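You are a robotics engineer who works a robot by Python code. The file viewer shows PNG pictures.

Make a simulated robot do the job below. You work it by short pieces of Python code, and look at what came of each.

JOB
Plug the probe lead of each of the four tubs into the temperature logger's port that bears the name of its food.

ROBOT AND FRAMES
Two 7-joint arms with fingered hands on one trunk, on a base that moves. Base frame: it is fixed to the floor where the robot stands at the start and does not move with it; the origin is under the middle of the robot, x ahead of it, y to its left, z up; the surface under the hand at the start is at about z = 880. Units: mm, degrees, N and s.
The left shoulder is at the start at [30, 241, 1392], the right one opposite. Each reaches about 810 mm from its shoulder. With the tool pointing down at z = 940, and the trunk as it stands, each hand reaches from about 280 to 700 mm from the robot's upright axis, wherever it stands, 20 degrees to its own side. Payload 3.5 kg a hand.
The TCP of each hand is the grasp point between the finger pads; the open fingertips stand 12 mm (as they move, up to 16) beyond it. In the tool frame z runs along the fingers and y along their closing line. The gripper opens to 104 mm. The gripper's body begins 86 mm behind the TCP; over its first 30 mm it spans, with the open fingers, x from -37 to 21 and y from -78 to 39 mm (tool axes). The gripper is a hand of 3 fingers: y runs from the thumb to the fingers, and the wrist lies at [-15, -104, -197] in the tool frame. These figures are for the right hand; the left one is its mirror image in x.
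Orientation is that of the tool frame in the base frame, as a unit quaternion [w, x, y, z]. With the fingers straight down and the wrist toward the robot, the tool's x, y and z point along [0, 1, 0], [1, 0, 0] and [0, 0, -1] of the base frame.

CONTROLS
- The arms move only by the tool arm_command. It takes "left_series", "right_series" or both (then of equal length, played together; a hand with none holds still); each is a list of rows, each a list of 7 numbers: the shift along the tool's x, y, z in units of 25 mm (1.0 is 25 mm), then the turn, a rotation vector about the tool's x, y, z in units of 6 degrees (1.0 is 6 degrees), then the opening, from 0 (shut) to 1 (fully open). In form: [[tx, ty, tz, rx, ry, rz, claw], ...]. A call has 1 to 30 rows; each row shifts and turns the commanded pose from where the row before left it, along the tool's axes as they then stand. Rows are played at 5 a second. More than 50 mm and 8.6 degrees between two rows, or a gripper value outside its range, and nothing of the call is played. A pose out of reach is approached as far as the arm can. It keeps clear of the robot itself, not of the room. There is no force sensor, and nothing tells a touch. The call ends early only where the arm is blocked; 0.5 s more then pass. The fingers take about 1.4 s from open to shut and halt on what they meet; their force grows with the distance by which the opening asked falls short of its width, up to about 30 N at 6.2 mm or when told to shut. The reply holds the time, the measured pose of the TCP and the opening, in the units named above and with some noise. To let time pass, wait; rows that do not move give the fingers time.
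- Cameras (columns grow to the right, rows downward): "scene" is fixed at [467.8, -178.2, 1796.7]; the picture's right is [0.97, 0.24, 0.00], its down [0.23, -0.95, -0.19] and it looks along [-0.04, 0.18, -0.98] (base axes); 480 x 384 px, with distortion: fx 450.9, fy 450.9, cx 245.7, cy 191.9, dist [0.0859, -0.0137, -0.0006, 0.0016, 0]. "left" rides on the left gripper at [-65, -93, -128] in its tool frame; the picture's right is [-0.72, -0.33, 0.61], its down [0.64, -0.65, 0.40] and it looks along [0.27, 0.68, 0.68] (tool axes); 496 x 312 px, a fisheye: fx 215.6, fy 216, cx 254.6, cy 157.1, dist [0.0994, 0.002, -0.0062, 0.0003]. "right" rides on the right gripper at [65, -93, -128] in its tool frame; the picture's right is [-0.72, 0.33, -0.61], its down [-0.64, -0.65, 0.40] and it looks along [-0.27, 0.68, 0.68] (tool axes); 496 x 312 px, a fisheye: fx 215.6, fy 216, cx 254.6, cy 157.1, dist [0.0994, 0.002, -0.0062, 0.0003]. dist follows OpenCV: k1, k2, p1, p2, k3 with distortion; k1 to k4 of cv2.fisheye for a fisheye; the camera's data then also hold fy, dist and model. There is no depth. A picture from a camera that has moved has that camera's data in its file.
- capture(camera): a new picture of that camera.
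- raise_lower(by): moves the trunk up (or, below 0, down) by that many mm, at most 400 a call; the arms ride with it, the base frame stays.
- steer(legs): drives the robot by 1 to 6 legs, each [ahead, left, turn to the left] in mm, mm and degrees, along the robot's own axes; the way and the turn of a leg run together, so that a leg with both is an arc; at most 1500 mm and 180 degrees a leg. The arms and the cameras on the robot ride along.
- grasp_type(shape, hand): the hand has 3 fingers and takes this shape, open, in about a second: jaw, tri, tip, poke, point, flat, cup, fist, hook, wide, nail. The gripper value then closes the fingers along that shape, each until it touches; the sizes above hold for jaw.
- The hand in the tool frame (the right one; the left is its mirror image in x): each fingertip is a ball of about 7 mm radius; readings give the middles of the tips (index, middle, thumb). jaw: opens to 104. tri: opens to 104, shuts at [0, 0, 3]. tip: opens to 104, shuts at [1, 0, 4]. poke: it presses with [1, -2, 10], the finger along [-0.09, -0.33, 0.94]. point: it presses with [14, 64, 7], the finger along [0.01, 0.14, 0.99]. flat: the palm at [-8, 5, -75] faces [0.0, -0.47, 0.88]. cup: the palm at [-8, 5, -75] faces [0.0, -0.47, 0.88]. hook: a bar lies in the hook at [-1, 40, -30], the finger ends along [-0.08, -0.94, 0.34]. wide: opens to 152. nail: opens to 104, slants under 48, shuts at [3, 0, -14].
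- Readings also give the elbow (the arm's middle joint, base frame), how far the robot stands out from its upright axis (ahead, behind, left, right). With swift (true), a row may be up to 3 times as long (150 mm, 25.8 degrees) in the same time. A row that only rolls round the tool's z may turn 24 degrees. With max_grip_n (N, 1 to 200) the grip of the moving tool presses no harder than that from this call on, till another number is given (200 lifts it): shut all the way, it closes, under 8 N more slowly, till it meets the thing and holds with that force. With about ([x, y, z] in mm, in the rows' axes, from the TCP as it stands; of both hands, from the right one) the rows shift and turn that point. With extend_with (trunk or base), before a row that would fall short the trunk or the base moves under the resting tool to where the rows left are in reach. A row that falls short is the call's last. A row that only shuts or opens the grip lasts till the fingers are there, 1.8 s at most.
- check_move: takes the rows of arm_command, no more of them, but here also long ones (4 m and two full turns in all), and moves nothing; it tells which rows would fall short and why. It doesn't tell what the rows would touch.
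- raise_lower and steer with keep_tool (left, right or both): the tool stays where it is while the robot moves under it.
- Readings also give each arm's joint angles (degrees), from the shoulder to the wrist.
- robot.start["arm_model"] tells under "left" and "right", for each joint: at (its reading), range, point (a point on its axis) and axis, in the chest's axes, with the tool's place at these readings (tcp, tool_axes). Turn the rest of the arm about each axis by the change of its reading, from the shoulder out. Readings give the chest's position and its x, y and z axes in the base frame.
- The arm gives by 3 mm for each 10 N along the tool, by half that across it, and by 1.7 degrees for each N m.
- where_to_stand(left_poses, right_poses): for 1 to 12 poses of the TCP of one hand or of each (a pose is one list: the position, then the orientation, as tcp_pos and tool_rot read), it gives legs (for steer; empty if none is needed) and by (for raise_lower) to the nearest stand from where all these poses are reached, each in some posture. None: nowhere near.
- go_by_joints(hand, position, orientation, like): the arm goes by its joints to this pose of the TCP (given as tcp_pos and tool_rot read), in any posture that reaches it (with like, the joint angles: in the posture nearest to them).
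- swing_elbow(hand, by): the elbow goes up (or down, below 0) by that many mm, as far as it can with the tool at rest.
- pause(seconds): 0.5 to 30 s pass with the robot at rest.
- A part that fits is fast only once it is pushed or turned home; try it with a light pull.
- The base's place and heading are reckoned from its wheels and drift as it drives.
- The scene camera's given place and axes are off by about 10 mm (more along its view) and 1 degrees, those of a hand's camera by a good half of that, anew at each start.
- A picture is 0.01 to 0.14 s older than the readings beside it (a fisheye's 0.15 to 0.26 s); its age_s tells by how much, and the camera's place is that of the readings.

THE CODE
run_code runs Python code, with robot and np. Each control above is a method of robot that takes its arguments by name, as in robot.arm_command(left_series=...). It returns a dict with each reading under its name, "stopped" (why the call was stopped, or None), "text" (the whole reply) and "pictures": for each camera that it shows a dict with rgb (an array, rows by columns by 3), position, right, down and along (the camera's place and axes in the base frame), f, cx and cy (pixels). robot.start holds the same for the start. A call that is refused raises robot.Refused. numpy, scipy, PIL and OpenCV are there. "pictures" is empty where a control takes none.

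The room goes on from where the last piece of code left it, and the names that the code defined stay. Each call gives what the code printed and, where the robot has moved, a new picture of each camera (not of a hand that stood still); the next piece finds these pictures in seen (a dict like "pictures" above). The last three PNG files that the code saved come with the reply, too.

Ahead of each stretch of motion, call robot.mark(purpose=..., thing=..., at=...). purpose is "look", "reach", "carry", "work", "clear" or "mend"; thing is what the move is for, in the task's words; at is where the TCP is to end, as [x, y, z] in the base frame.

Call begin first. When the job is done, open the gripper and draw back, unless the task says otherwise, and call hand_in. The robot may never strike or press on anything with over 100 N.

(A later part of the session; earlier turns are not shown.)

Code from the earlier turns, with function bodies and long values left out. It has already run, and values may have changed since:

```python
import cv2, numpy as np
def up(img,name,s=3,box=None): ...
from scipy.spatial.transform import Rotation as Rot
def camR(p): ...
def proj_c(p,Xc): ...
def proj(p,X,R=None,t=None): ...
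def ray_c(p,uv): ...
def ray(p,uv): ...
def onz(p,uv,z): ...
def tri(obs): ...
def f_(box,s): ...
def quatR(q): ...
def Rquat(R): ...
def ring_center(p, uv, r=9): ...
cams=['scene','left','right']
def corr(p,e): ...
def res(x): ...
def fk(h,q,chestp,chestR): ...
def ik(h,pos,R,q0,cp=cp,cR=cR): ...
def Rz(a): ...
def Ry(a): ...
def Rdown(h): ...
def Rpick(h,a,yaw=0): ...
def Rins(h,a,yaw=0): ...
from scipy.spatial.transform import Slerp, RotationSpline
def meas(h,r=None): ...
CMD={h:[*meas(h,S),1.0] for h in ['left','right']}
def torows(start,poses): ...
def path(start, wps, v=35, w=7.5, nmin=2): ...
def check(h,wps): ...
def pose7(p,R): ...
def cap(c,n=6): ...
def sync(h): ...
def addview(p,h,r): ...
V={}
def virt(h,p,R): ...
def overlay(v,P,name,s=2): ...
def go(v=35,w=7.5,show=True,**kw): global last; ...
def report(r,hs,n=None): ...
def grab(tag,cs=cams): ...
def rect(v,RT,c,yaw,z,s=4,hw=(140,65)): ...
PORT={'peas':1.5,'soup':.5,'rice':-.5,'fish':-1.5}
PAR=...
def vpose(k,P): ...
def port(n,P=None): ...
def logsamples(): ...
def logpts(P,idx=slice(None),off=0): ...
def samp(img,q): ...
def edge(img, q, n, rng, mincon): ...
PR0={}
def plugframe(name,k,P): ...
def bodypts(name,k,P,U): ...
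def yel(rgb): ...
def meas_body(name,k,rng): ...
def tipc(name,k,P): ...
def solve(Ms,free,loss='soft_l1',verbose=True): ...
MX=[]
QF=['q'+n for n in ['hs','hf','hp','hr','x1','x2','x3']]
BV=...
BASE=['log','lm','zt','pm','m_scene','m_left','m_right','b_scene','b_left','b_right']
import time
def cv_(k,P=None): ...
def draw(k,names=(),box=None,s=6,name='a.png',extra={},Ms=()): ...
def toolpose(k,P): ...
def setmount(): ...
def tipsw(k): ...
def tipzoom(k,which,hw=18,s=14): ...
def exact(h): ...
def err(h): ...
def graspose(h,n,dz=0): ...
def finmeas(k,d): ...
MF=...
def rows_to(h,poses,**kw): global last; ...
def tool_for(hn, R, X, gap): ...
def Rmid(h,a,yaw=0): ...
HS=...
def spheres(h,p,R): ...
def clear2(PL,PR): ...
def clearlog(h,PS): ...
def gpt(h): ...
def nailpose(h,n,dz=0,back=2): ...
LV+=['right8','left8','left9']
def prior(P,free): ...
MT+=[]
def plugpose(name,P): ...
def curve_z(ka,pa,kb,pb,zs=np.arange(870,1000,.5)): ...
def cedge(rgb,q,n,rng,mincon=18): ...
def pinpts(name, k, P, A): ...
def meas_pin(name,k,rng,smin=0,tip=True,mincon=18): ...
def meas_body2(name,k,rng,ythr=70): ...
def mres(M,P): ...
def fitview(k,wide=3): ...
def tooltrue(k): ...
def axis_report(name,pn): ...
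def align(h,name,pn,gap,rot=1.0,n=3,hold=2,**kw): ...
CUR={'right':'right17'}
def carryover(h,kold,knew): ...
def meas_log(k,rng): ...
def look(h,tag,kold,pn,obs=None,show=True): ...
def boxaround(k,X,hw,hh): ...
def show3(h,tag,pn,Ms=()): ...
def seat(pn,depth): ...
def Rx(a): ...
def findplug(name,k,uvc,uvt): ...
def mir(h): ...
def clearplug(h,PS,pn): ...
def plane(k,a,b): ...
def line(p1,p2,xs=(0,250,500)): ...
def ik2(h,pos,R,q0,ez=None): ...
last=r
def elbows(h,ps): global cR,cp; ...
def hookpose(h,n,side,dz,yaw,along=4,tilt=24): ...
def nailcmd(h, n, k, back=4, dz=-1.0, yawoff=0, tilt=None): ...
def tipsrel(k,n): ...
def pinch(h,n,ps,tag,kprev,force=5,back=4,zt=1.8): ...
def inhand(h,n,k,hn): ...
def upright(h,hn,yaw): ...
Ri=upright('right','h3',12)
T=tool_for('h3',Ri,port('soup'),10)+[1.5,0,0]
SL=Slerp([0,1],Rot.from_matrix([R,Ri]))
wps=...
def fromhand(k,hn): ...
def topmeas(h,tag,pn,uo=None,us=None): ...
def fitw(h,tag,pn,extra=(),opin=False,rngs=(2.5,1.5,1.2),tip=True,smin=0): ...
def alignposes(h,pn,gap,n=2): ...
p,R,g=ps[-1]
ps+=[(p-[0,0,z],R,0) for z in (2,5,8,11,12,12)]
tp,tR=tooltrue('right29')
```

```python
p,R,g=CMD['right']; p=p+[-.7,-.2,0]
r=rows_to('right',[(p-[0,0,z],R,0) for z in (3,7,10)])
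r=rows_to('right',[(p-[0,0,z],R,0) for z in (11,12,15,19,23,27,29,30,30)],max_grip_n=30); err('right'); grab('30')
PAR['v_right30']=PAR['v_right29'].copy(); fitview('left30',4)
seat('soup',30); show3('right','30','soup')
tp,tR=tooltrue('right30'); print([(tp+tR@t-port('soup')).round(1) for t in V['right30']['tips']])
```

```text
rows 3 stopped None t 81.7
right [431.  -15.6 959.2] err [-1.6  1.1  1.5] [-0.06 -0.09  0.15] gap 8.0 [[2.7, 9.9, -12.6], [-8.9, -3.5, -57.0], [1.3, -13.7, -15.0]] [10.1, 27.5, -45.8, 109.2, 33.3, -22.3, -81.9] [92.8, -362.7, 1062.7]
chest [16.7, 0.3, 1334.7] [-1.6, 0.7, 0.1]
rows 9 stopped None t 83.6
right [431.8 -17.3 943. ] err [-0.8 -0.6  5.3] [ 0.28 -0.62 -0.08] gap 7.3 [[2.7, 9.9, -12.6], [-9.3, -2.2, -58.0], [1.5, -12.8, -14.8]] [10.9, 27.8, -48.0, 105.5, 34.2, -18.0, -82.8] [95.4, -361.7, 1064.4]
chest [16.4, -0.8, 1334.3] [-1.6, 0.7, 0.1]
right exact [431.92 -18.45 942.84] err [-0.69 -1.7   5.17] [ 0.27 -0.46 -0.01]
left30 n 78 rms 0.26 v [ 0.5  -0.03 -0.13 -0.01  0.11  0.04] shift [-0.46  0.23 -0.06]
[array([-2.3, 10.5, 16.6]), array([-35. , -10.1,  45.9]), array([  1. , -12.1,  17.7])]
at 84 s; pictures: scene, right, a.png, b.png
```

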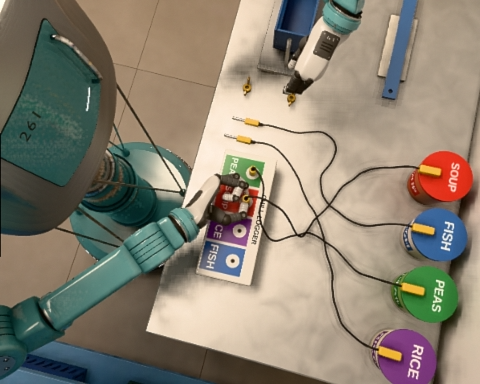

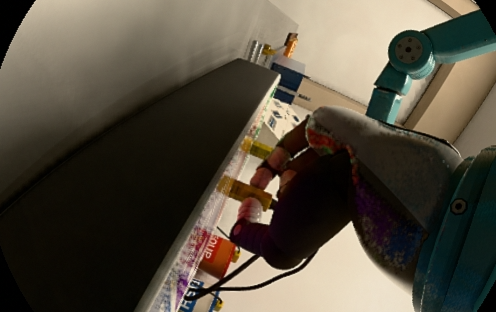

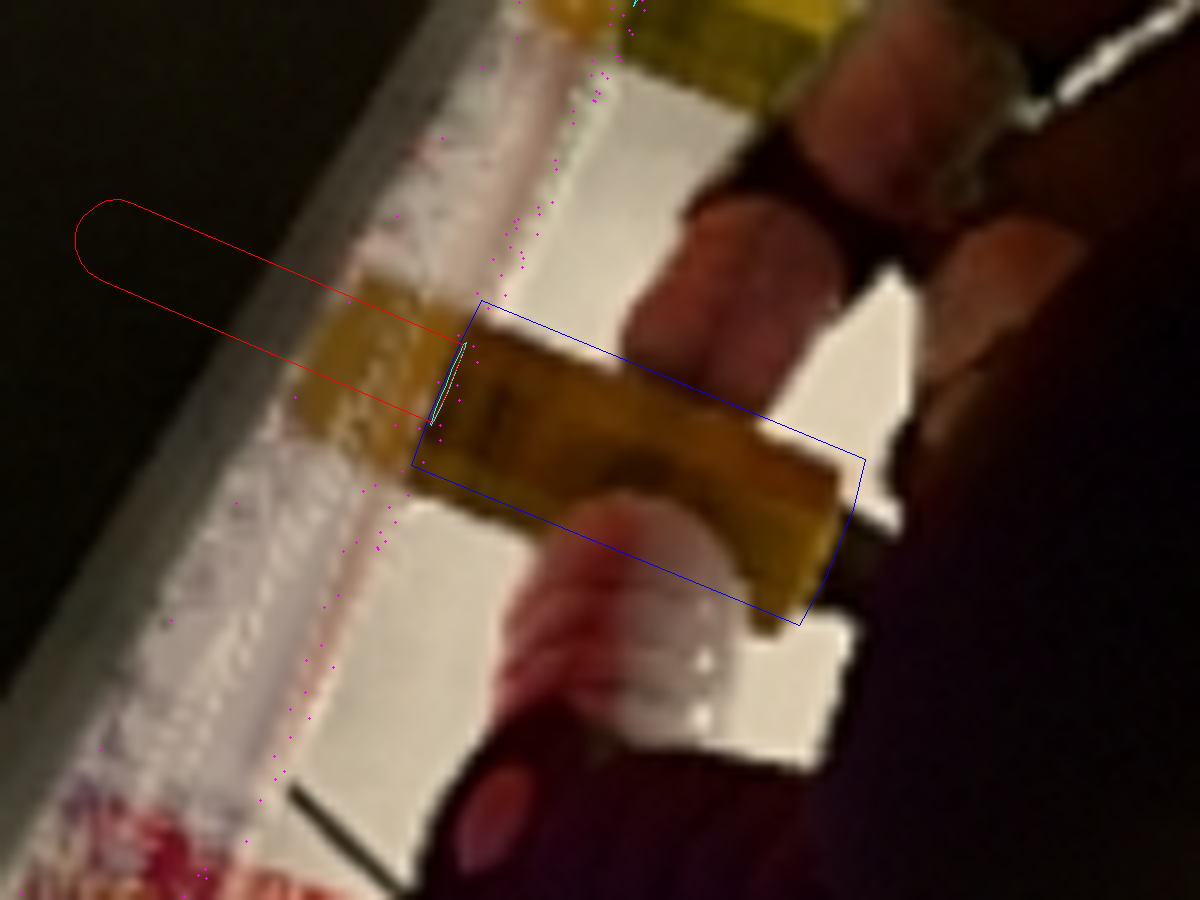

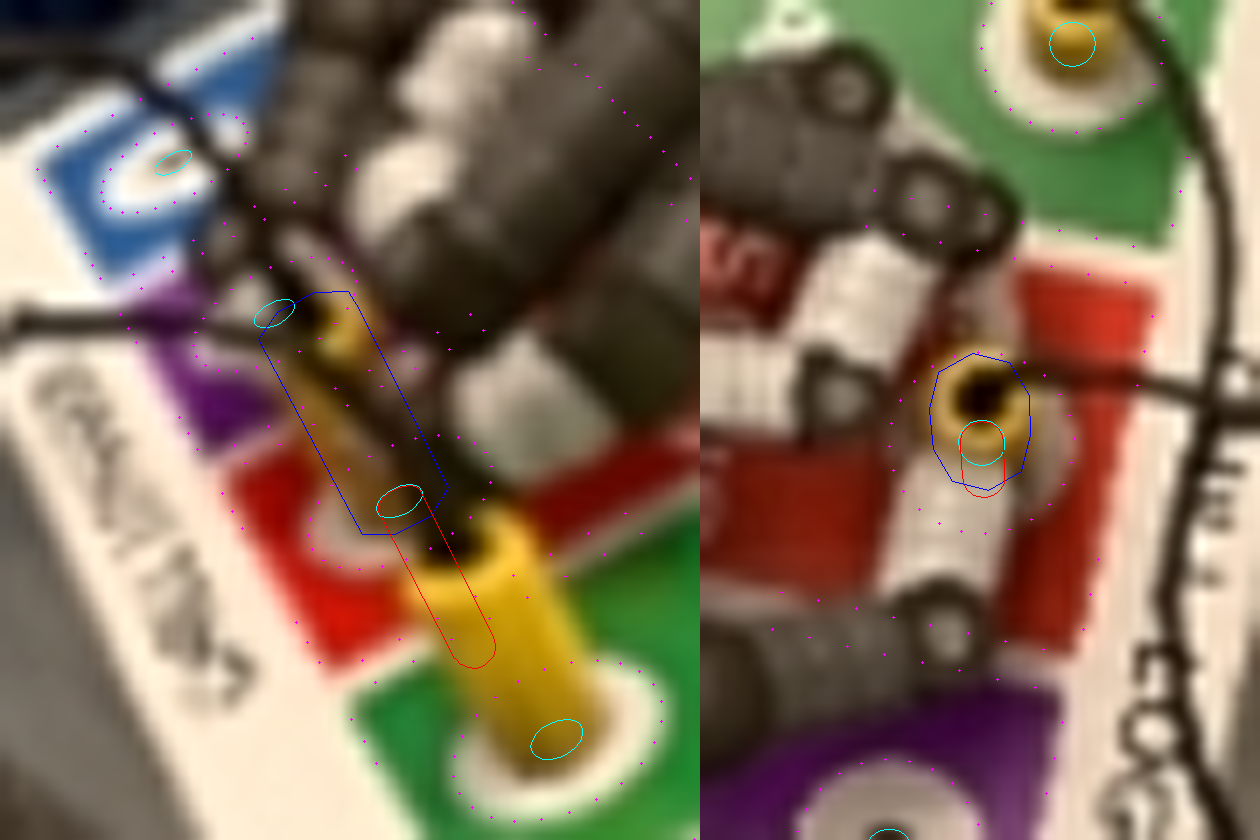

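```python
p,R,g=CMD['right']
robot.mark(purpose='work',thing='light pull on the SOUP plug',at=(p+[0,0,10]).round().tolist())
r=rows_to('right',[(p+[0,0,z],R,0) for z in (4,5,5,7,9,10,10)],max_grip_n=4); err('right'); grab('31')
PAR['v_right31']=PAR['v_right29'].copy(); fitview('left31',4)
seat('soup',30); show3('right','31','soup')
tp,tR=tooltrue('right31'); print([(tp+tR@t-port('soup')).round(1) for t in V['right31']['tips']])
gl=f_((215,50),10);gr=f_((200,130),8)
tp,tR=toolpose('right8',PAR)
for n,o in {'DIP':[('right8',gr(565,225)),('left8',gl(580,625))],'midpad':[('right8',gr(665,175)),('left8',gl(660,590))]}.items():
    X,e=tri([(cv_(k),uv) for k,uv in o]); print(n,(tR.T@(X-tp)).round(1),e)
```

```text
rows 7 stopped None t 85.2
right [429.3 -17.2 946.2] err [-3.3 -0.5 -1.5] [-0.12  0.16  0.  ] gap 7.0 [[2.7, 9.9, -12.6], [-8.3, -2.7, -56.7], [3.4, -13.3, -13.7]] [10.5, 27.9, -47.4, 106.7, 33.8, -19.6, -82.2] [93.0, -361.8, 1063.3]
chest [16.9, 0.1, 1334.0] [-1.6, 0.7, 0.1]
right exact [429.64 -18.44 945.11] err [-2.97 -1.69 -2.56] [-0.13  0.    0.06]
left31 n 75 rms 0.26 v [ 0.72  1.18 -1.43 -0.02  0.14  0.1 ] shift [-0.12  1.98  0.09]
[array([-4.6, 10.5, 19. ]), array([-36.2, -10.2,  47.2]), array([ -1. , -12.4,  17.9])]
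DIP [  1.8  36.2 -16.4] [array([0.6, 2.2]), array([1.5, 0.7])]
midpad [ -0.6  43.5 -25.9] [array([-0., -0.]), array([-0., -0.])]
at 85 s; pictures: scene, a.png, b.png
```

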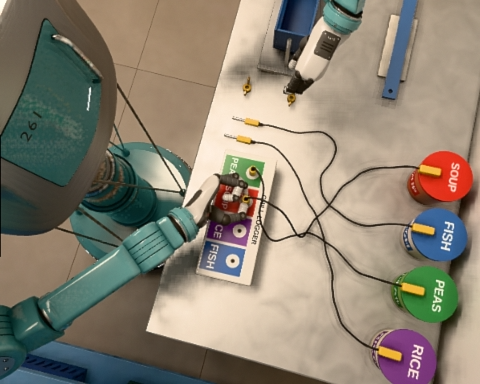

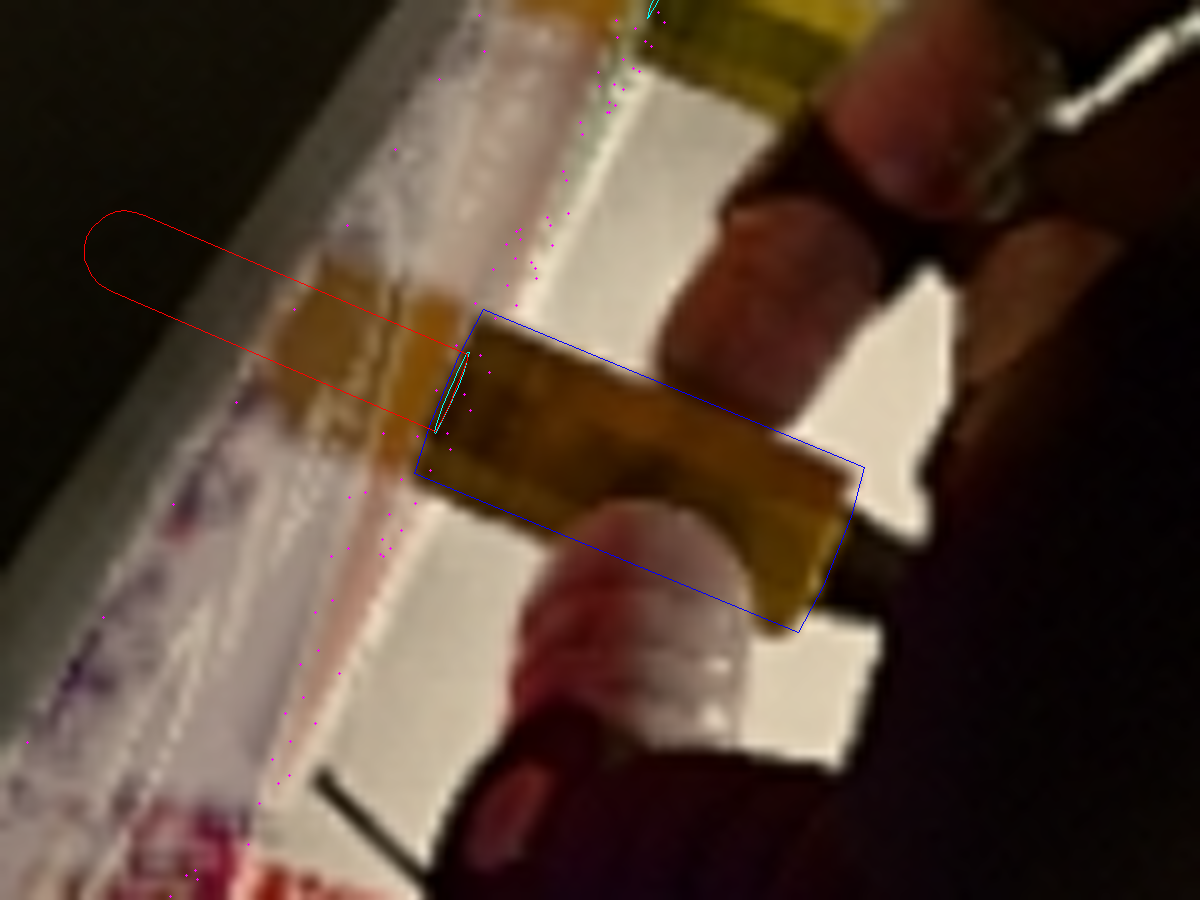

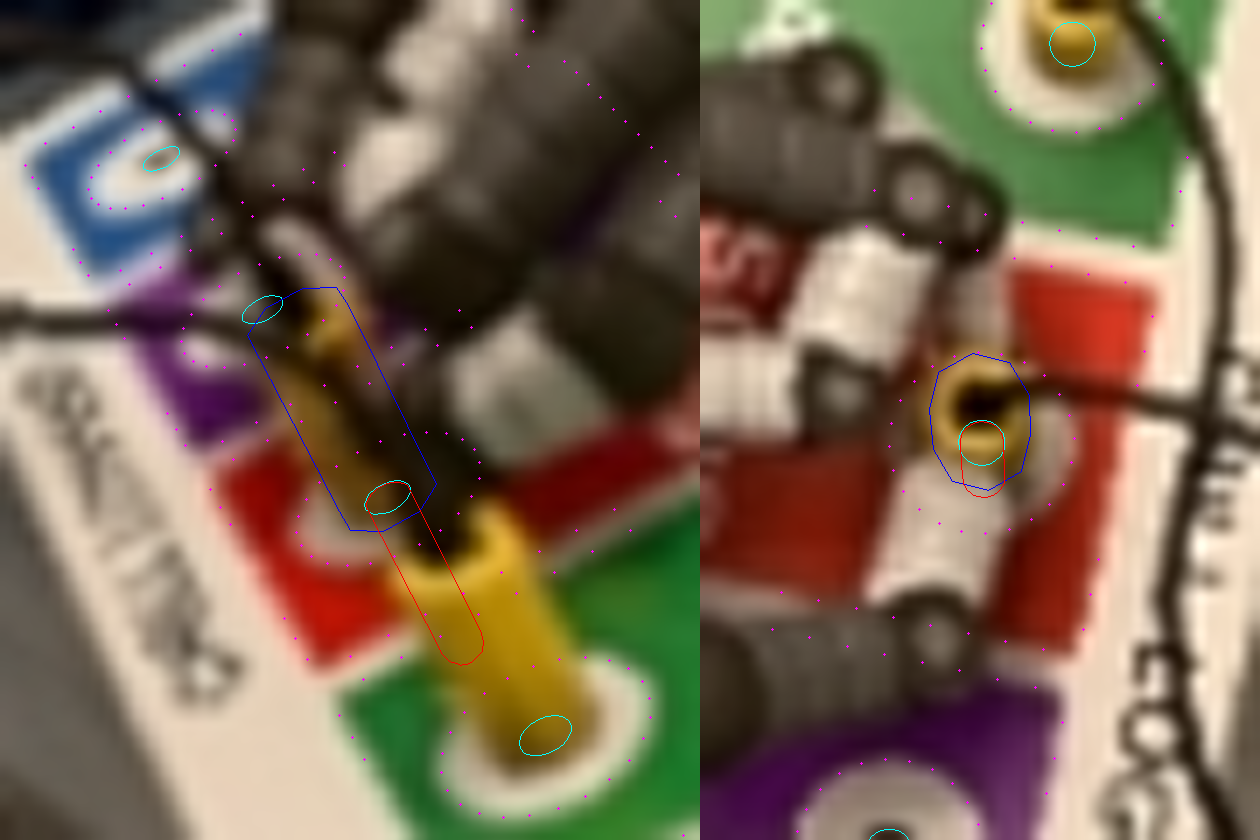

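```python
HS=np.vstack([HS,[2,36,-18,8]])
p,R,g=CMD['right']
Robs=(np.array([445,-275,1000.]),Rpick('right',24,0),.3)
SL=Slerp([0,1],Rot.from_matrix([R,Robs[1]]))
rel=[(p,R,.22),(p+[-2,0,2],R,.24),(p+[-10,-2,7],R,.25)]
wr=[(p+[-32,-14,30],SL(.05).as_matrix(),.27),(np.array([395,-130,995.]),SL(.45).as_matrix(),.3),Robs]
pr=rel+path(rel[-1],wr); elbows('right',pr); print(check('right',pr)); print(len(pr),clearlog('right',pr),clearplug('right',pr,'soup'),clearplug('right',pr,'peas'))
# left plugs as they lie now
fitview('left31',4)
for n in ['p1','p2']:
    print(PAR[n])
    for rng in [2.5,1.3]: solve([meas_body(n,'left31',rng),meas_pin(n,'left31',rng)],[n],verbose=rng<2)
POST=np.array([427.4,306,995.7])
def clearpost(PS):
    out=[]
    for a in PS:
        A,ra=spheres('left',*a[:2]); Z=np.clip(A[:,2],880,996); out.append((np.linalg.norm(np.c_[A[:,:2]-POST[:2],A[:,2]-Z],axis=1)-ra-4).min())
    return np.round(out)
hp,hR=hookpose('left','p1',19,32,6,along=6,tilt=28); print(hp)
he,_=hookpose('left','p1',-5,11,6,along=6,tilt=28)
pl=path(CMD['left'],[(hp+[8,3,30],hR,.76),(hp,hR,.76)]); elbows('left',pl); print(check('left',pl+[(he,hR,.76)]),clearpost(pl+[(he,hR)]))
for yw in [0,-12,-25]:
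    PAR['tmp']=PAR['p1']+[3,20,yw]; a=nailpose('left','tmp',back=4); print(yw,clearpost([a,(a[0]+[0,0,20],a[1])]),check('left',pl+[(*a,.27)]).split('\n')[0])
overlay(virt('right',*Robs[:2]),{**{k:port(k) for k in PORT},'upF':port('fish')+[0,0,60],'upR':port('rice')+[0,0,60]},'a.png')
```

```text
elbow y [-362. -362. -364. -369. -380. -393. -407. -419. -428. -434. -436. -434.
 -429. -421. -408. -395. -386.] z [1062. 1061. 1061. 1061. 1067. 1076. 1088. 1101. 1113. 1123. 1132. 1140.
 1148. 1157. 1169. 1180. 1188.] end q [  55.   32.  -39.   53.   90. -106.  -70.]
every row is in reach
right fingertips at the last pose, as now bent (base frame): [[446.0, -266.0, 1013.0], [475.0, -279.0, 1048.0], [447.0, -290.0, 1014.0]]
17 [10. 12. 17. 32. 45. 51. 56. 60. 62. 64. 66. 70. 71. 77. 87. 94. 97.] [  3.   2.   4.  14.  19.  24.  35.  48.  64.  77.  92. 108. 126. 146.
 168. 184. 192.] [ 12.  13.  19.  32.  48.  62.  79.  95. 112. 129. 147. 165. 184. 205.
 227. 243. 251.]
left31 n 75 rms 0.26 v [ 0.72  1.18 -1.43 -0.02  0.14  0.1 ] shift [-0.12  1.98  0.09]
[3.88209347e+02 1.59562834e+02 6.14721448e-02]
p1 [387.74 158.82   2.04] [0.24 0.16 0.37]
[381.60348574 117.47206152  -1.96847379]
p2 [381.15 116.79  -7.59] [0.35 0.22 0.45]
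[401.30948331 186.77882289 916.55554117]
elbow y [367. 356. 344. 336. 333.] z [1161. 1152. 1146. 1139. 1136.] end q [  45.   21.  -38.   54.   81. -101.  -70.]
every row is in reach
left fingertips at the last pose, as now bent (base frame): [[395.0, 183.0, 889.0], [430.0, 209.0, 930.0], [401.0, 234.0, 890.0]] [45. 54. 56. 54. 42. 17.]
0 [22. 34.] every row is in reach
-12 [19. 31.] every row is in reach
-25 [19. 31.] every row is in reach
at 85 s; pictures: scene, a.png
```

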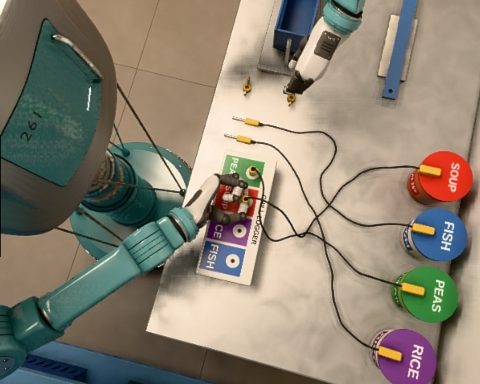

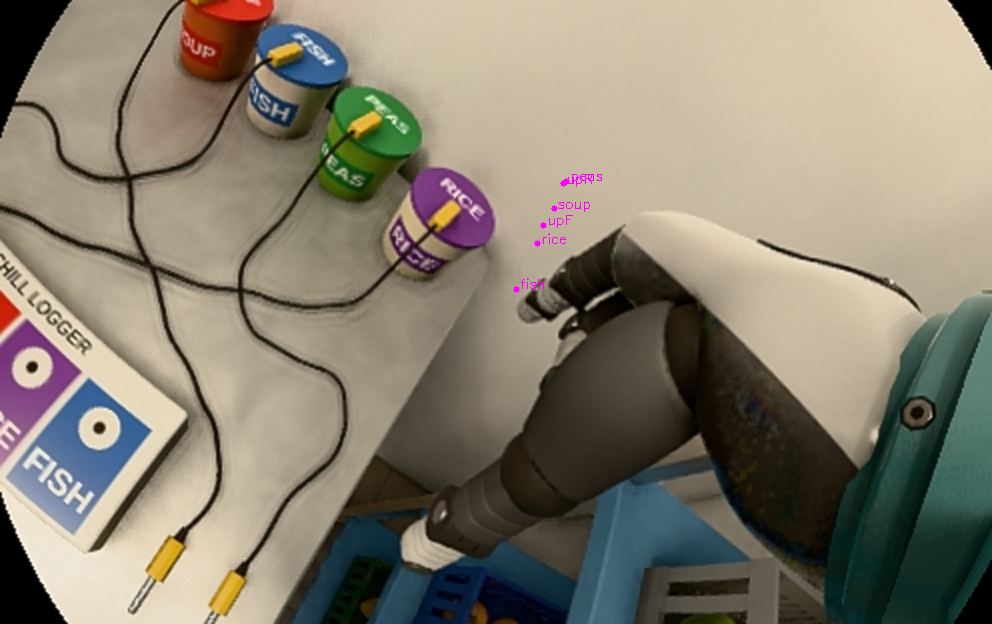

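```python
import itertools
def simelbow(h,ps,q0=None):
    qq=np.array(last[h+'_joint angles']) if q0 is None else q0; out=[]; em=0
    for pp,RR,_ in ps:
        qq,e,J=ik2(h,pp,RR,qq); out.append(J[3]); em=max(em,e)
    return np.array(out),qq,em
Lins=[(port('fish')+[10,0,z]+d,Rins('left',25,-12)) for z,d in [(14,np.zeros(3)),(60,np.zeros(3)),(110,np.array([50,5,0.]))]]
hand=V['right26']['rgb']
def visible(p_,R_):
    v=virt('right',p_,R_); out=[]
    for X in [port('fish'),port('fish')+[0,0,60],port('rice'),port('rice')+[0,0,60]]:
        u=proj(v,X)[0]; free=(u[0]<245) or (u[1]<105-0*(u[0]-300)) or (u[0]<290 and u[1]<125)
        out.append(free and 20<u[0]<470 and 15<u[1]<290 and not(u[0]>215 and u[1]>205))
    return all(out)
res_=[]; t0=time.time()
for pitch,yaw,x,y,z in itertools.product([-55,-35,-15],[-50,-25],[400,470,540],[-290],[990,1050]):
    R_=Rz(yaw)@Ry(pitch)@Rdown('right'); p_=np.array([x,y,z],float)
    cl=clear2(Lins,[(p_,R_)]*3).min(); vis=visible(p_,R_)
    if cl<40: continue
    SL=Slerp([0,1],Rot.from_matrix([R,R_]))
    ps=path(rel[-1],[(p+[-32,-14,30],SL(.05).as_matrix(),.27),(np.array([392,-150,990.]),SL(.5).as_matrix(),.3),(p_,R_,.3)],v=48,w=8.4)[1::3]+[(p_,R_,.3)]
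    E,qq,em=simelbow('right',ps); A,ra=spheres('right',p_,R_)
    print(pitch,yaw,p_,'cl',cl,'vis',vis,'elbow min y',E[:,1].min().round(),E[-1].round(),qq.round(),round(em,1),'hand y',(A[:,1]-ra).min().round())
print(time.time()-t0)
```

```text
-55 -50 [ 540. -290. 1050.] cl 52.0 vis False elbow min y -350.0 [ 116. -252. 1041.] [ 13.   2.  -2. 115.  -7. -63. -57.] 0.0 hand y -313.0
-55 -25 [ 400. -290. 1050.] cl 52.0 vis True elbow min y -422.0 [ -32. -422. 1101.] [-21.  37.   5. 140.  28. -48. -56.] 0.0 hand y -375.0
-55 -25 [ 470. -290.  990.] cl 40.0 vis False elbow min y -407.0 [  23. -407. 1081.] [ -7.  34.  -6. 120.  28. -40. -61.] 0.0 hand y -375.0
-55 -25 [ 540. -290.  990.] cl 49.0 vis False elbow min y -409.0 [  91. -397. 1080.] [  8.  33. -13. 106.  31. -40. -64.] 0.0 hand y -375.0
-55 -25 [ 540. -290. 1050.] cl 57.0 vis False elbow min y -415.0 [ 105. -408. 1090.] [ 12.  35. -10. 114.  33. -50. -60.] 0.0 hand y -375.0
-35 -50 [ 400. -290. 1050.] cl 47.0 vis False elbow min y -351.0 [  44. -326. 1042.] [ -2.  16.   3. 141.  14. -86. -40.] 0.0 hand y -335.0
-35 -50 [ 470. -290. 1050.] cl 52.0 vis False elbow min y -351.0 [ 107. -322. 1050.] [ 11.  16.  -1. 127.  13. -84. -41.] 0.0 hand y -335.0
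-35 -50 [ 540. -290.  990.] cl 53.0 vis False elbow min y -355.0 [ 137. -307. 1055.] [ 17.  13.  -4. 105.  11. -69. -45.] 0.0 hand y -335.0
-35 -50 [ 540. -290. 1050.] cl 73.0 vis False elbow min y -356.0 [ 163. -313. 1067.] [ 23.  14.  -3. 111.  13. -80. -43.] 0.0 hand y -335.0
-35 -25 [ 400. -290. 1050.] cl 53.0 vis True elbow min y -470.0 [  30. -470. 1135.] [ -7.  49.   3. 136.  49. -62. -43.] 0.0 hand y -397.0
-35 -25 [ 470. -290.  990.] cl 40.0 vis False elbow min y -441.0 [  77. -441. 1109.] [  6.  43. -10. 115.  47. -56. -52.] 0.0 hand y -397.0
-35 -25 [ 470. -290. 1050.] cl 49.0 vis False elbow min y -453.0 [  96. -453. 1125.] [ 11.  46.  -8. 122.  50. -64. -47.] 0.0 hand y -397.0
-35 -25 [ 540. -290.  990.] cl 63.0 vis False elbow min y -433.0 [ 139. -415. 1108.] [ 21.  37. -16. 100.  49. -57. -59.] 0.0 hand y -397.0
-35 -25 [ 540. -290. 1050.] cl 76.0 vis False elbow min y -440.0 [ 155. -425. 1124.] [ 26.  39. -15. 105.  50. -65. -54.] 0.0 hand y -397.0
-15 -50 [ 400. -290.  990.] cl 54.0 vis False elbow min y -385.0 [  49. -385. 1067.] [ -1.  28.   3. 127.  36. -80. -28.] 0.0 hand y -384.0
-15 -50 [ 400. -290. 1050.] cl 57.0 vis True elbow min y -398.0 [  82. -398. 1078.] [  6.  31.   5. 132.  41. -91. -23.] 0.0 hand y -384.0
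-15 -50 [ 470. -290.  990.] cl 54.0 vis False elbow min y -373.0 [ 114. -373. 1072.] [ 13.  26.  -2. 112.  35. -80. -31.] 0.0 hand y -384.0
-15 -50 [ 470. -290. 1050.] cl 77.0 vis False elbow min y -383.0 [ 141. -383. 1087.] [ 20.  28.  -1. 117.  39. -90. -27.] 0.0 hand y -384.0
-15 -50 [ 540. -290.  990.] cl 76.0 vis False elbow min y -363.0 [ 175. -355. 1089.] [ 26.  23.  -6.  95.  34. -77. -36.] 0.0 hand y -384.0
-15 -50 [ 540. -290. 1050.] cl 106.0 vis False elbow min y -365.0 [ 196. -362. 1106.] [ 32.  24.  -6. 100.  36. -86. -32.] 0.0 hand y -384.0
-15 -25 [ 400. -290.  990.] cl 44.0 vis True elbow min y -477.0 [  67. -477. 1146.] [  3.  52.  -8. 118.  66. -64. -44.] 0.0 hand y -424.0
-15 -25 [ 400. -290. 1050.] cl 55.0 vis True elbow min y -489.0 [  82. -489. 1166.] [  8.  56.  -5. 123.  71. -71. -38.] 0.0 hand y -424.0
-15 -25 [ 470. -290.  990.] cl 50.0 vis False elbow min y -450.0 [ 129. -447. 1131.] [ 20.  45. -16. 103.  66. -69. -50.] 0.0 hand y -424.0
-15 -25 [ 470. -290. 1050.] cl 61.0 vis True elbow min y -458.0 [ 144. -457. 1151.] [ 26.  47. -14. 108.  69. -76. -44.] 0.0 hand y -424.0
-15 -25 [ 540. -290.  990.] cl 83.0 vis False elbow min y -443.0 [ 190. -412. 1136.] [ 34.  36. -20.  84.  64. -71. -58.] 0.0 hand y -424.0
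-15 -25 [ 540. -290. 1050.] cl 99.0 vis False elbow min y -447.0 [ 203. -421. 1155.] [ 39.  39. -19.  89.  66. -78. -52.] 0.0 hand y -424.0
13.054250478744507
at 85 s; pictures: none, as the robot has not moved
```

```python
for pitch,yaw,x,y,z in itertools.product([-20,-5],[-60,-75],[410,450],[-290],[1030,1070]):
    R_=Rz(yaw)@Ry(pitch)@Rdown('right'); p_=np.array([x,y,z],float)
    cl=clear2(Lins,[(p_,R_)]*3).min(); vis=visible(p_,R_)
    SL=Slerp([0,1],Rot.from_matrix([R,R_]))
    ps=path(rel[-1],[(p+[-32,-14,30],SL(.05).as_matrix(),.27),(np.array([392,-150,1005.]),SL(.55).as_matrix(),.3),(p_,R_,.3)],v=48,w=8.4)[1::3]+[(p_,R_,.3)]
    E,qq,em=simelbow('right',ps); v=virt('right',p_,R_)
    print(pitch,yaw,p_,'cl',cl,'vis',vis,'elbow',E[:,1].min().round(),E[-1].round(),qq.round(),round(em,1),'cam',v['position'].round(),proj(v,[port('fish'),port('rice')+[0,0,60]]).round().tolist())
```

```text
-20 -60 [ 410. -290. 1030.] cl 54.0 vis False elbow -351.0 [  78. -310. 1041.] [  5.  13.   6. 133.  18. -94. -31.] 0.0 cam [ 277. -246. 1128.] [[156.0, 71.0], [178.0, -5.0]]
-20 -60 [ 410. -290. 1070.] cl 70.0 vis True elbow -351.0 [ 111. -314. 1049.] [  12.   14.    7.  136.   19. -103.  -29.] 0.0 cam [ 277. -246. 1168.] [[139.0, 84.0], [156.0, 16.0]]
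-20 -60 [ 450. -290. 1030.] cl 57.0 vis False elbow -351.0 [ 113. -308. 1048.] [ 12.  13.   4. 125.  17. -92. -31.] 0.0 cam [ 317. -246. 1128.] [[123.0, 68.0], [145.0, -18.0]]
-20 -60 [ 450. -290. 1070.] cl 81.0 vis False elbow -351.0 [ 141. -312. 1058.] [  18.   13.    4.  127.   18. -101.  -30.] 0.0 cam [ 317. -246. 1168.] [[109.0, 83.0], [124.0, 7.0]]
-20 -75 [ 410. -290. 1030.] cl 57.0 vis False elbow -343.0 [  90. -221. 1035.] [  7.  -5.   8. 133.  -5. -96. -34.] 0.0 cam [ 293. -213. 1128.] [[124.0, 69.0], [131.0, -20.0]]
-20 -75 [ 410. -290. 1070.] cl 80.0 vis False elbow -343.0 [ 124. -223. 1043.] [  14.   -4.    8.  136.   -6. -105.  -35.] 0.0 cam [ 293. -213. 1168.] [[110.0, 84.0], [111.0, 7.0]]
-20 -75 [ 450. -290. 1030.] cl 63.0 vis False elbow -343.0 [ 123. -225. 1043.] [ 14.  -4.   8. 125.  -6. -94. -33.] 0.0 cam [ 333. -213. 1128.] [[88.0, 77.0], [88.0, -24.0]]
-20 -75 [ 450. -290. 1070.] cl 88.0 vis False elbow -343.0 [ 151. -227. 1053.] [  20.   -3.    7.  128.   -6. -102.  -34.] 0.0 cam [ 333. -213. 1168.] [[77.0, 94.0], [72.0, 8.0]]
-5 -60 [ 410. -290. 1030.] cl 63.0 vis True elbow -364.0 [  94. -364. 1062.] [  9.  23.   8. 126.  38. -95. -19.] 0.0 cam [ 292. -271. 1152.] [[158.0, 100.0], [162.0, 30.0]]
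-5 -60 [ 410. -290. 1070.] cl 79.0 vis True elbow -370.0 [ 120. -370. 1072.] [  15.   25.    9.  128.   41. -102.  -15.] 0.0 cam [ 292. -271. 1192.] [[148.0, 116.0], [149.0, 52.0]]
-5 -60 [ 450. -290. 1030.] cl 76.0 vis True elbow -358.0 [ 128. -358. 1069.] [ 16.  23.   5. 117.  37. -93. -20.] 0.0 cam [ 332. -271. 1152.] [[127.0, 103.0], [129.0, 25.0]]
-5 -60 [ 450. -290. 1070.] cl 88.0 vis True elbow -363.0 [ 151. -363. 1081.] [  21.   24.    5.  119.   39. -100.  -17.] 0.0 cam [ 332. -271. 1192.] [[120.0, 119.0], [118.0, 51.0]]
-5 -75 [ 410. -290. 1030.] cl 76.0 vis True elbow -350.0 [ 102. -285. 1041.] [  10.    7.   12.  129.   18. -101.  -19.] 0.0 cam [ 301. -241. 1152.] [[128.0, 104.0], [116.0, 26.0]]
-5 -75 [ 410. -290. 1070.] cl 87.0 vis True elbow -350.0 [ 134. -289. 1050.] [  16.    8.   13.  132.   19. -110.  -17.] 0.0 cam [ 301. -241. 1192.] [[121.0, 120.0], [107.0, 53.0]]
-5 -75 [ 450. -290. 1030.] cl 83.0 vis True elbow -350.0 [ 134. -285. 1050.] [ 16.   8.  10. 121.  16. -99. -19.] 0.0 cam [ 341. -241. 1152.] [[97.0, 116.0], [78.0, 31.0]]
-5 -75 [ 450. -290. 1070.] cl 93.0 vis True elbow -350.0 [ 161. -289. 1061.] [  22.    8.   10.  123.   17. -107.  -18.] 0.0 cam [ 341. -241. 1192.] [[93.0, 132.0], [73.0, 61.0]]
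at 85 s; pictures: none, as the robot has not moved
```

```python
Robs=(np.array([430,-290,1022.]),Rz(-63)@Ry(-8)@Rdown('right'),.45)
SL=Slerp([0,1],Rot.from_matrix([R,Robs[1]]))
wr=[(p+[-32,-14,30],SL(.03).as_matrix(),.27),(np.array([392,-150,1005.]),SL(.55).as_matrix(),.35),Robs]
pr=rel+path(rel[-1],wr); elbows('right',pr); print(check('right',pr)); print(len(pr),clearlog('right',pr),clearplug('right',pr,'soup'))
hp,hR=hookpose('left','p1',19,32,4,along=7,tilt=28)
robot.mark(purpose='reach',thing='plug of the FISH probe lead (left hand); the right hand clears the SOUP plug',at=hp.round().tolist())
last=robot.grasp_type(shape='nail',hand='left'); CMD['left'][2]=1.0
pl=path(CMD['left'],[(hp+[10,3,35],hR,.76),(hp,hR,.76)],nmin=len(pr)-3); pl+= [pl[-1]]*(len(pr)-len(pl))
r=robot.arm_command(left_series=torows(CMD['left'],pl),right_series=torows(CMD['right'],pr),max_grip_n=5); last=r
CMD['left']=list(pl[-1]);CMD['right']=list(pr[-1]); report(r,['left','right'],len(pr)); err('left'); grab('32')
fitview('left32')
for n in ['p1','p2']:
    for rng in [2.5,1.3]: solve([meas_body(n,'left32',rng),meas_pin(n,'left32',rng)],[n],verbose=rng<2)
print(tipsrel('left32','p1').round(1))
_=draw('left32',['p1','p2'],(170,60,370,300),5,'a.png',tipsw('left32'))
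```

```text
elbow y [-362. -362. -364. -366. -362. -350. -340. -330. -323. -316. -312. -310.
 -311. -315. -320. -325. -328.] z [1062. 1061. 1061. 1059. 1056. 1051. 1048. 1045. 1044. 1042. 1040. 1039.
 1039. 1040. 1044. 1049. 1052.] end q [ 11.  16.   8. 123.  28. -95. -23.]
every row is in reach
right fingertips at the last pose, as now bent (base frame): [[436.0, -282.0, 1034.0], [427.0, -294.0, 1079.0], [414.0, -293.0, 1035.0]]
17 [ 10.  12.  17.  31.  45.  51.  56.  60.  63.  67.  71.  76.  86.  95.
 110. 124. 132.] [  3.   2.   4.  14.  18.  22.  27.  36.  50.  64.  83. 106. 132. 162.
 196. 220. 233.]
rows 17 stopped None t 90.2
left [401.1 184.8 913.1] err [ 0.4 -2.2 -3.5] [-0.19  0.16 -0.09] gap 83.8 [[-0.7, 46.0, 4.2], [9.0, -4.7, -51.8], [-0.2, -39.7, 3.5]] [43.9, 21.4, -37.3, 55.1, 80.9, -100.4, -68.2] [242.6, 336.1, 1134.3]
right [ 429.1 -290.3 1019. ] err [-0.9 -0.3 -3. ] [0.22 0.08 0.31] gap 45.8 [[0.6, 29.6, -13.2], [-9.4, -3.2, -47.2], [0.9, -30.4, -15.2]] [11.0, 14.2, 9.6, 122.8, 27.6, -95.7, -25.5] [105.0, -319.7, 1051.0]
chest [16.8, 0.0, 1333.9] [-1.6, 0.7, 0.1]
left exact [400.41 184.43 914.51] err [-0.26 -2.59 -2.05] [-0.46  0.06 -0.03]
left32 n 104 rms 0.36 v [-0.46  0.14 -0.95 -0.01  0.13  0.11] shift [0.6  0.55 0.69]
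p1 [387.55 159.31   3.14] [0.15 0.1  0.25]
p2 [379.89 116.04 -10.48] [0.33 0.21 0.48]
[[  6.1 -20.2  24.7]
 [ 17.8  64.7  24.5]]
at 90 s; pictures: scene, right, left, a.png
```

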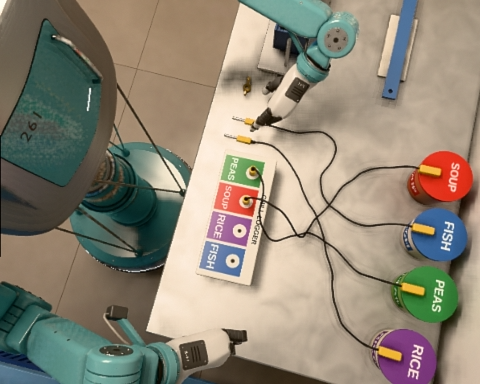

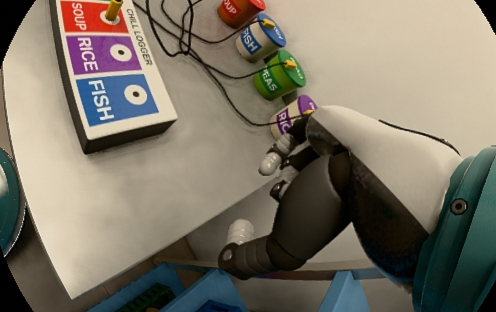

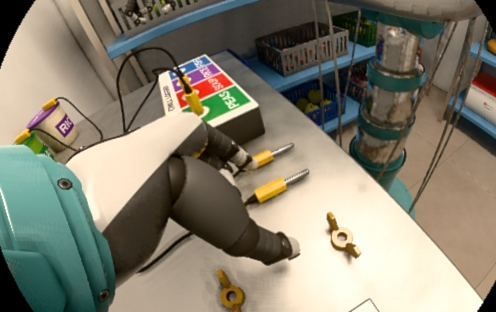

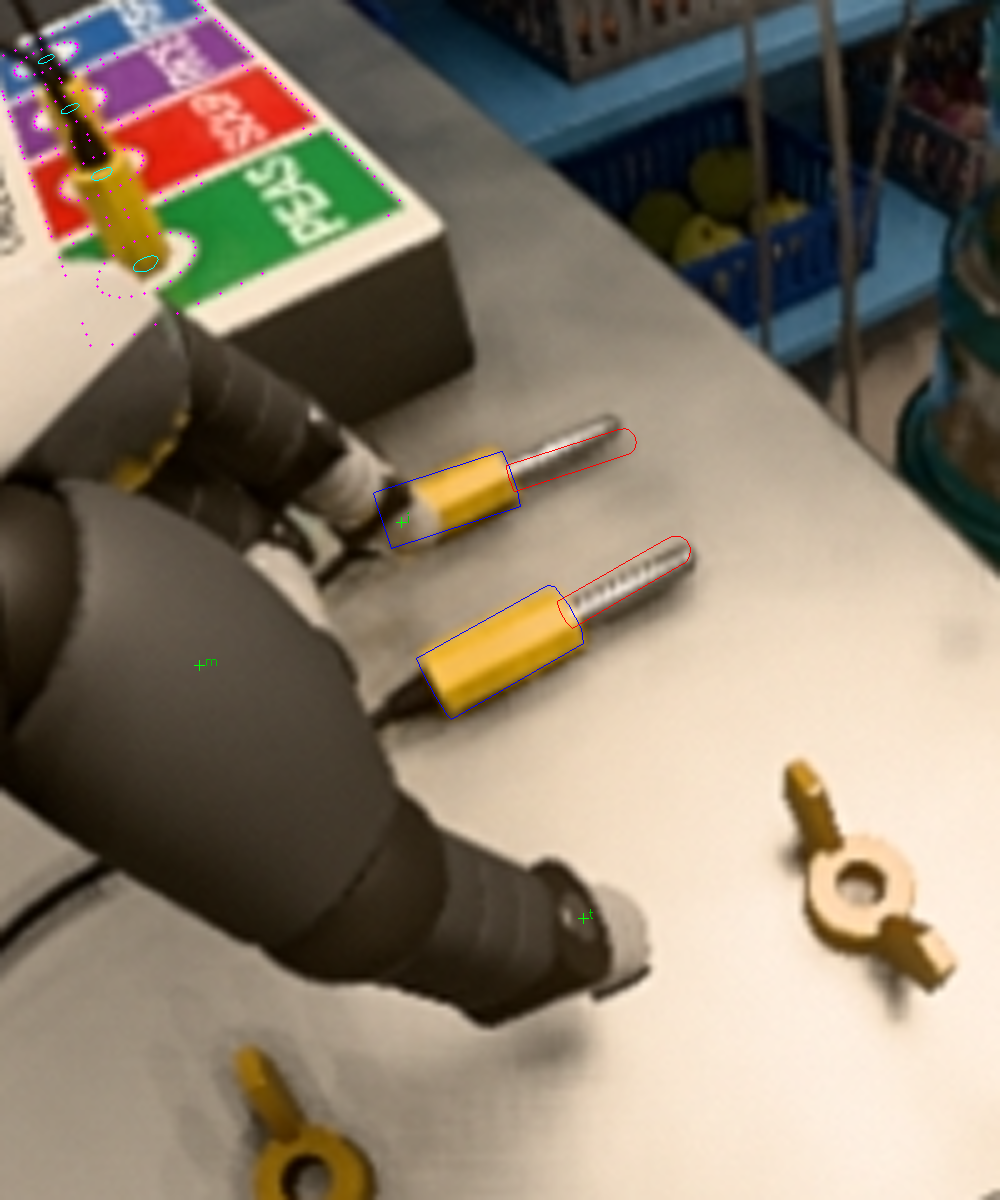

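```python
PAR['p1']=np.array([388.0,159.4,.8]); PAR['p2']=np.array([381.6,117.3,-2.])
p,R,g=CMD['left']
ps=[(p+np.array(d),R,.74) for d in [(.3,1,-7),(.8,2.5,-16),(1,5,-20),(1,11,-20.3),(1,19,-20.3),(1,25,-20.3)]]
PAR['tmp']=PAR['p1']+[3,20,-10]; gp,gR=nailpose('left','tmp',back=4); pre=gp+[0,2,20]; print(ps[-1][0],pre)
SL=Slerp([0,1],Rot.from_matrix([R,gR])); q0=ps[-1][0]
ps2=[(q0+(pre-q0)*t+[0,0,6*np.sin(np.pi*t)],SL(t).as_matrix(),.74+(.26-.74)*u) for t,u in [(.2,.15),(.45,.42),(.7,.7),(.9,.92),(1,1),(1,1),(1,1),(1,1),(1,1)]]
print(check('left',ps+ps2).split('\n')[0],clearpost(ps+ps2))
robot.mark(purpose='work',thing='draw the FISH plug away from the RICE plug',at=q0.round().tolist())
r=rows_to('left',ps)
robot.mark(purpose='reach',thing='plug of the FISH probe lead',at=gp.round().tolist())
r=rows_to('left',ps2); err('left'); grab('33'); fitview('left33')
_=draw('left33',['tmp','p2'],(180,110,360,290),6,'a.png',tipsw('left33'))
```

```text
[401.67361219 212.0265135  896.25554117] [390.43352796 181.49174845 896.46508894]
every row is in reach [36. 27. 23. 20. 18. 18. 22. 26. 29. 30. 30. 30. 30. 30. 30.]
rows 6 stopped None t 91.8
left [400.3 208.4 892.9] err [-1.4 -3.6 -3.4] [-0.19  0.16 -0.09] gap 78.2 [[-0.2, 44.6, 4.2], [9.4, -4.1, -46.9], [-0.2, -45.8, 3.0]] [44.7, 21.6, -37.4, 47.8, 80.1, -99.7, -75.1] [244.6, 333.0, 1136.4]
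chest [16.8, -0.1, 1333.9] [-1.6, 0.7, 0.1]
rows 9 stopped None t 93.9
left [390.2 177.1 894.6] err [-0.2 -4.4 -1.9] [-0.15  0.16  0.16] gap 27.7 [[-1.7, 20.4, -14.8], [9.4, -4.1, -46.9], [-2.3, -22.0, -15.5]] [43.3, 19.6, -39.2, 53.3, 78.9, -100.1, -73.2] [241.8, 324.7, 1129.3]
chest [16.8, -0.1, 1333.9] [-1.6, 0.7, 0.1]
left exact [390.13 177.96 895.67] err [-0.3  -3.53 -0.79] [-0.34  0.    0.01]
left33 n 106 rms 0.32 v [ 0.46  0.81 -0.8  -0.03  0.08 -0.03] shift [ 0.15  1.22 -0.05]
at 94 s; pictures: scene, left, a.png
```

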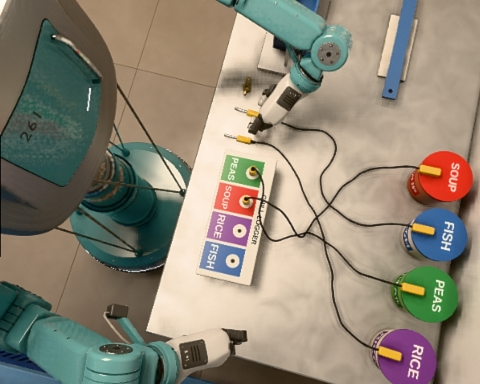

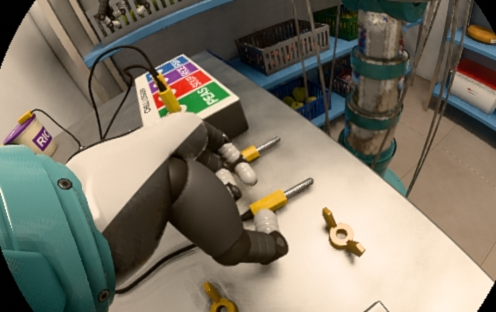

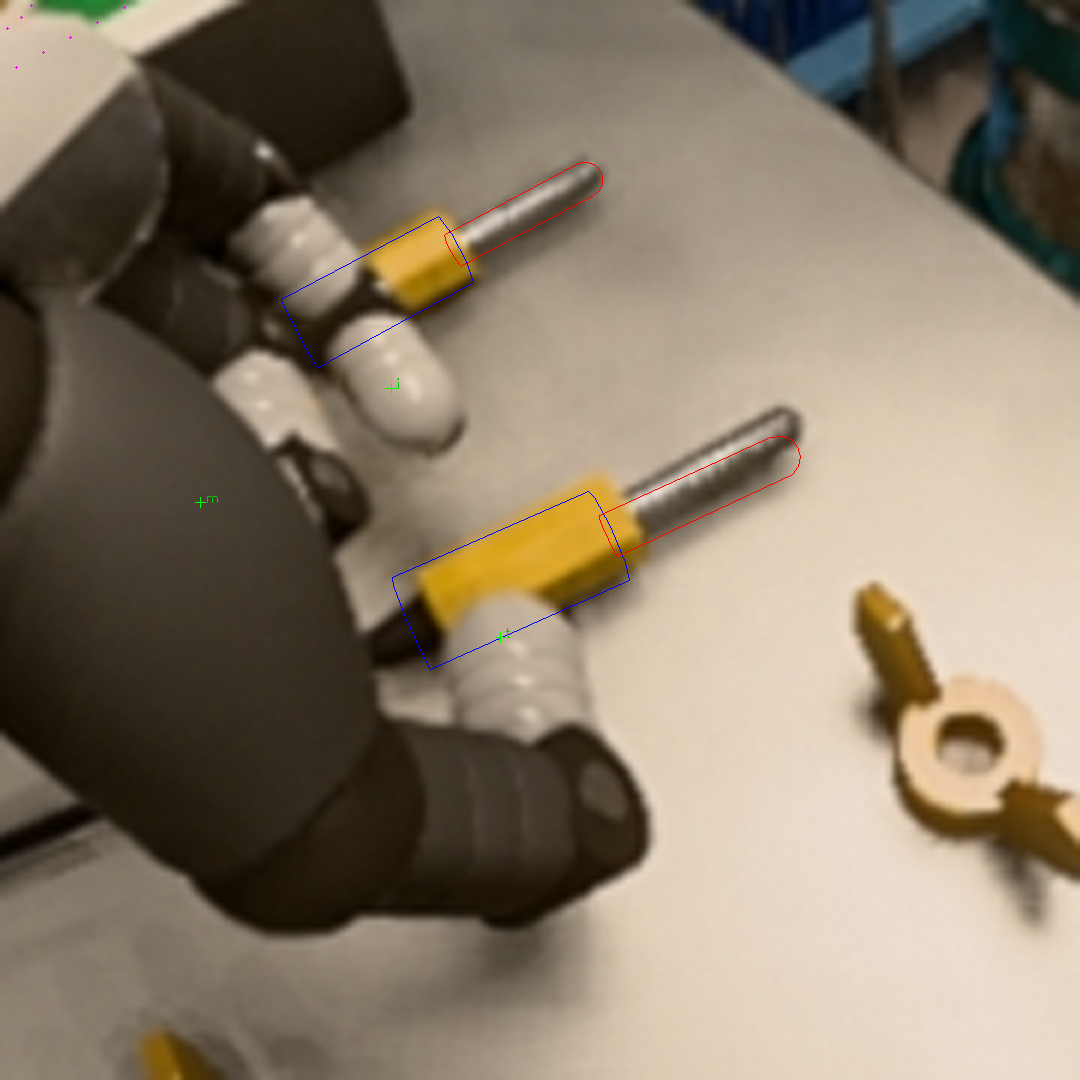

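```python
_m3=mres
def mres(M,P):
    if M['kind']=='fin':
        k=M['k']; p,R=toolpose(k,P); return (proj(V[k],p+R@V[k]['tips'][M.get('i',0)],*corr(V[k],P['m_'+V[k]['cam']]))[0]-M['m'])/M.get('sd',.9)
    return _m3(M,P)
def tipsw(k):
    p,R=tooltrue(k); return {n:p+R@t for n,t in zip('imt',V[k]['tips'])}
setmount()
g=f_((180,110),6)
MF2=MF+[dict(kind='fin',k='left33',m=g(411,399),sd=.6),dict(kind='fin',k='left33',i=2,m=g(514,650),sd=1),dict(kind='fin',k='right13',m=f_((160,125),7)(735,336),sd=.6),dict(kind='fin',k='right26',m=f_((150,60),5)(562,578),sd=.8)]
LV2=LV+['right25','right26','right28','right32','left32','left33']
PAR['v_right32']=np.zeros(6); fitview('right32')
print([mres(M,PAR).round(1) for M in MF2])
ML=[meas_log(k,1.2) for k in LV2]; MB=[meas_body(n,k,1.5) for n in ['p1','p2','p4'] for k in BV[n]]
old={n:PAR[n].copy() for n in ['p1','p2']}
s=solve(ML+MB+MX+[M for M in MT if M['name']!='p3']+MF2,BASE+['p1','p2','p4']+QF+['v_'+k for k in LV2[1:]],verbose=False)
for k in BASE+['p1','p2','v_left33','v_left32','v_left2','v_right32']: print(k,PAR[k].round(2))
print([mres(M,PAR).round(1) for M in MF2])
findplug('p1b','left33',g(530,552),g(782,428))
_=draw('left33',['p1b','p2'],(200,120,340,270),7,'a.png',tipsw('left33'))
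```

```text
right32 n 158 rms 0.39 v [ 0.21 -0.84 -1.08  0.06 -0.26  0.04] shift [-0.49  0.68  1.1 ]
[array([ 0.8, -0.2]), array([0.4, 0.8]), array([-0.3, -0.4]), array([-1.3,  0.3]), array([-2.8, -1.5]), array([-0.5, -1. ]), array([-0.5, -0.8]), array([ 1.7, -2.4])]
log [421.92 -51.44 929.85   1.8 ]
lm [ 60.08  13.17  27.27 -60.7   19.85]
zt [881.19]
m_scene [  3.03  -0.21 -19.56   0.97  -0.72  -0.55]
m_left [-4.32 -2.43 -6.07  0.36 -0.48  0.4 ]
m_right [ 5.33 -0.51  0.23  0.15  0.08  0.1 ]
b_scene [-0.1   0.24]
b_left [-0.18  0.11]
b_right [-0.11  0.08]
p1 [3.8776e+02 1.5902e+02 1.2000e-01]
p2 [381.3  116.92  -1.92]
v_left33 [ 0.48  0.5  -0.13 -0.02  0.02 -0.02]
v_left32 [-0.03 -0.03 -0.18  0.04  0.04  0.06]
v_left2 [-0.45 -0.79  0.46 -0.14 -0.2  -0.25]
v_right32 [-0.08 -0.37 -1.06  0.11 -0.13  0.02]
[array([ 0.6, -0. ]), array([0.2, 0.9]), array([-0.4, -0.3]), array([-1.2,  0.9]), array([-2.5, -0.4]), array([-0.4, -0.3]), array([-0.8, -0.6]), array([ 1.5, -2.3])]
p1b [387.51 178.16  -5.41] [0.13 0.09 0.54]
at 94 s; pictures: a.png
```

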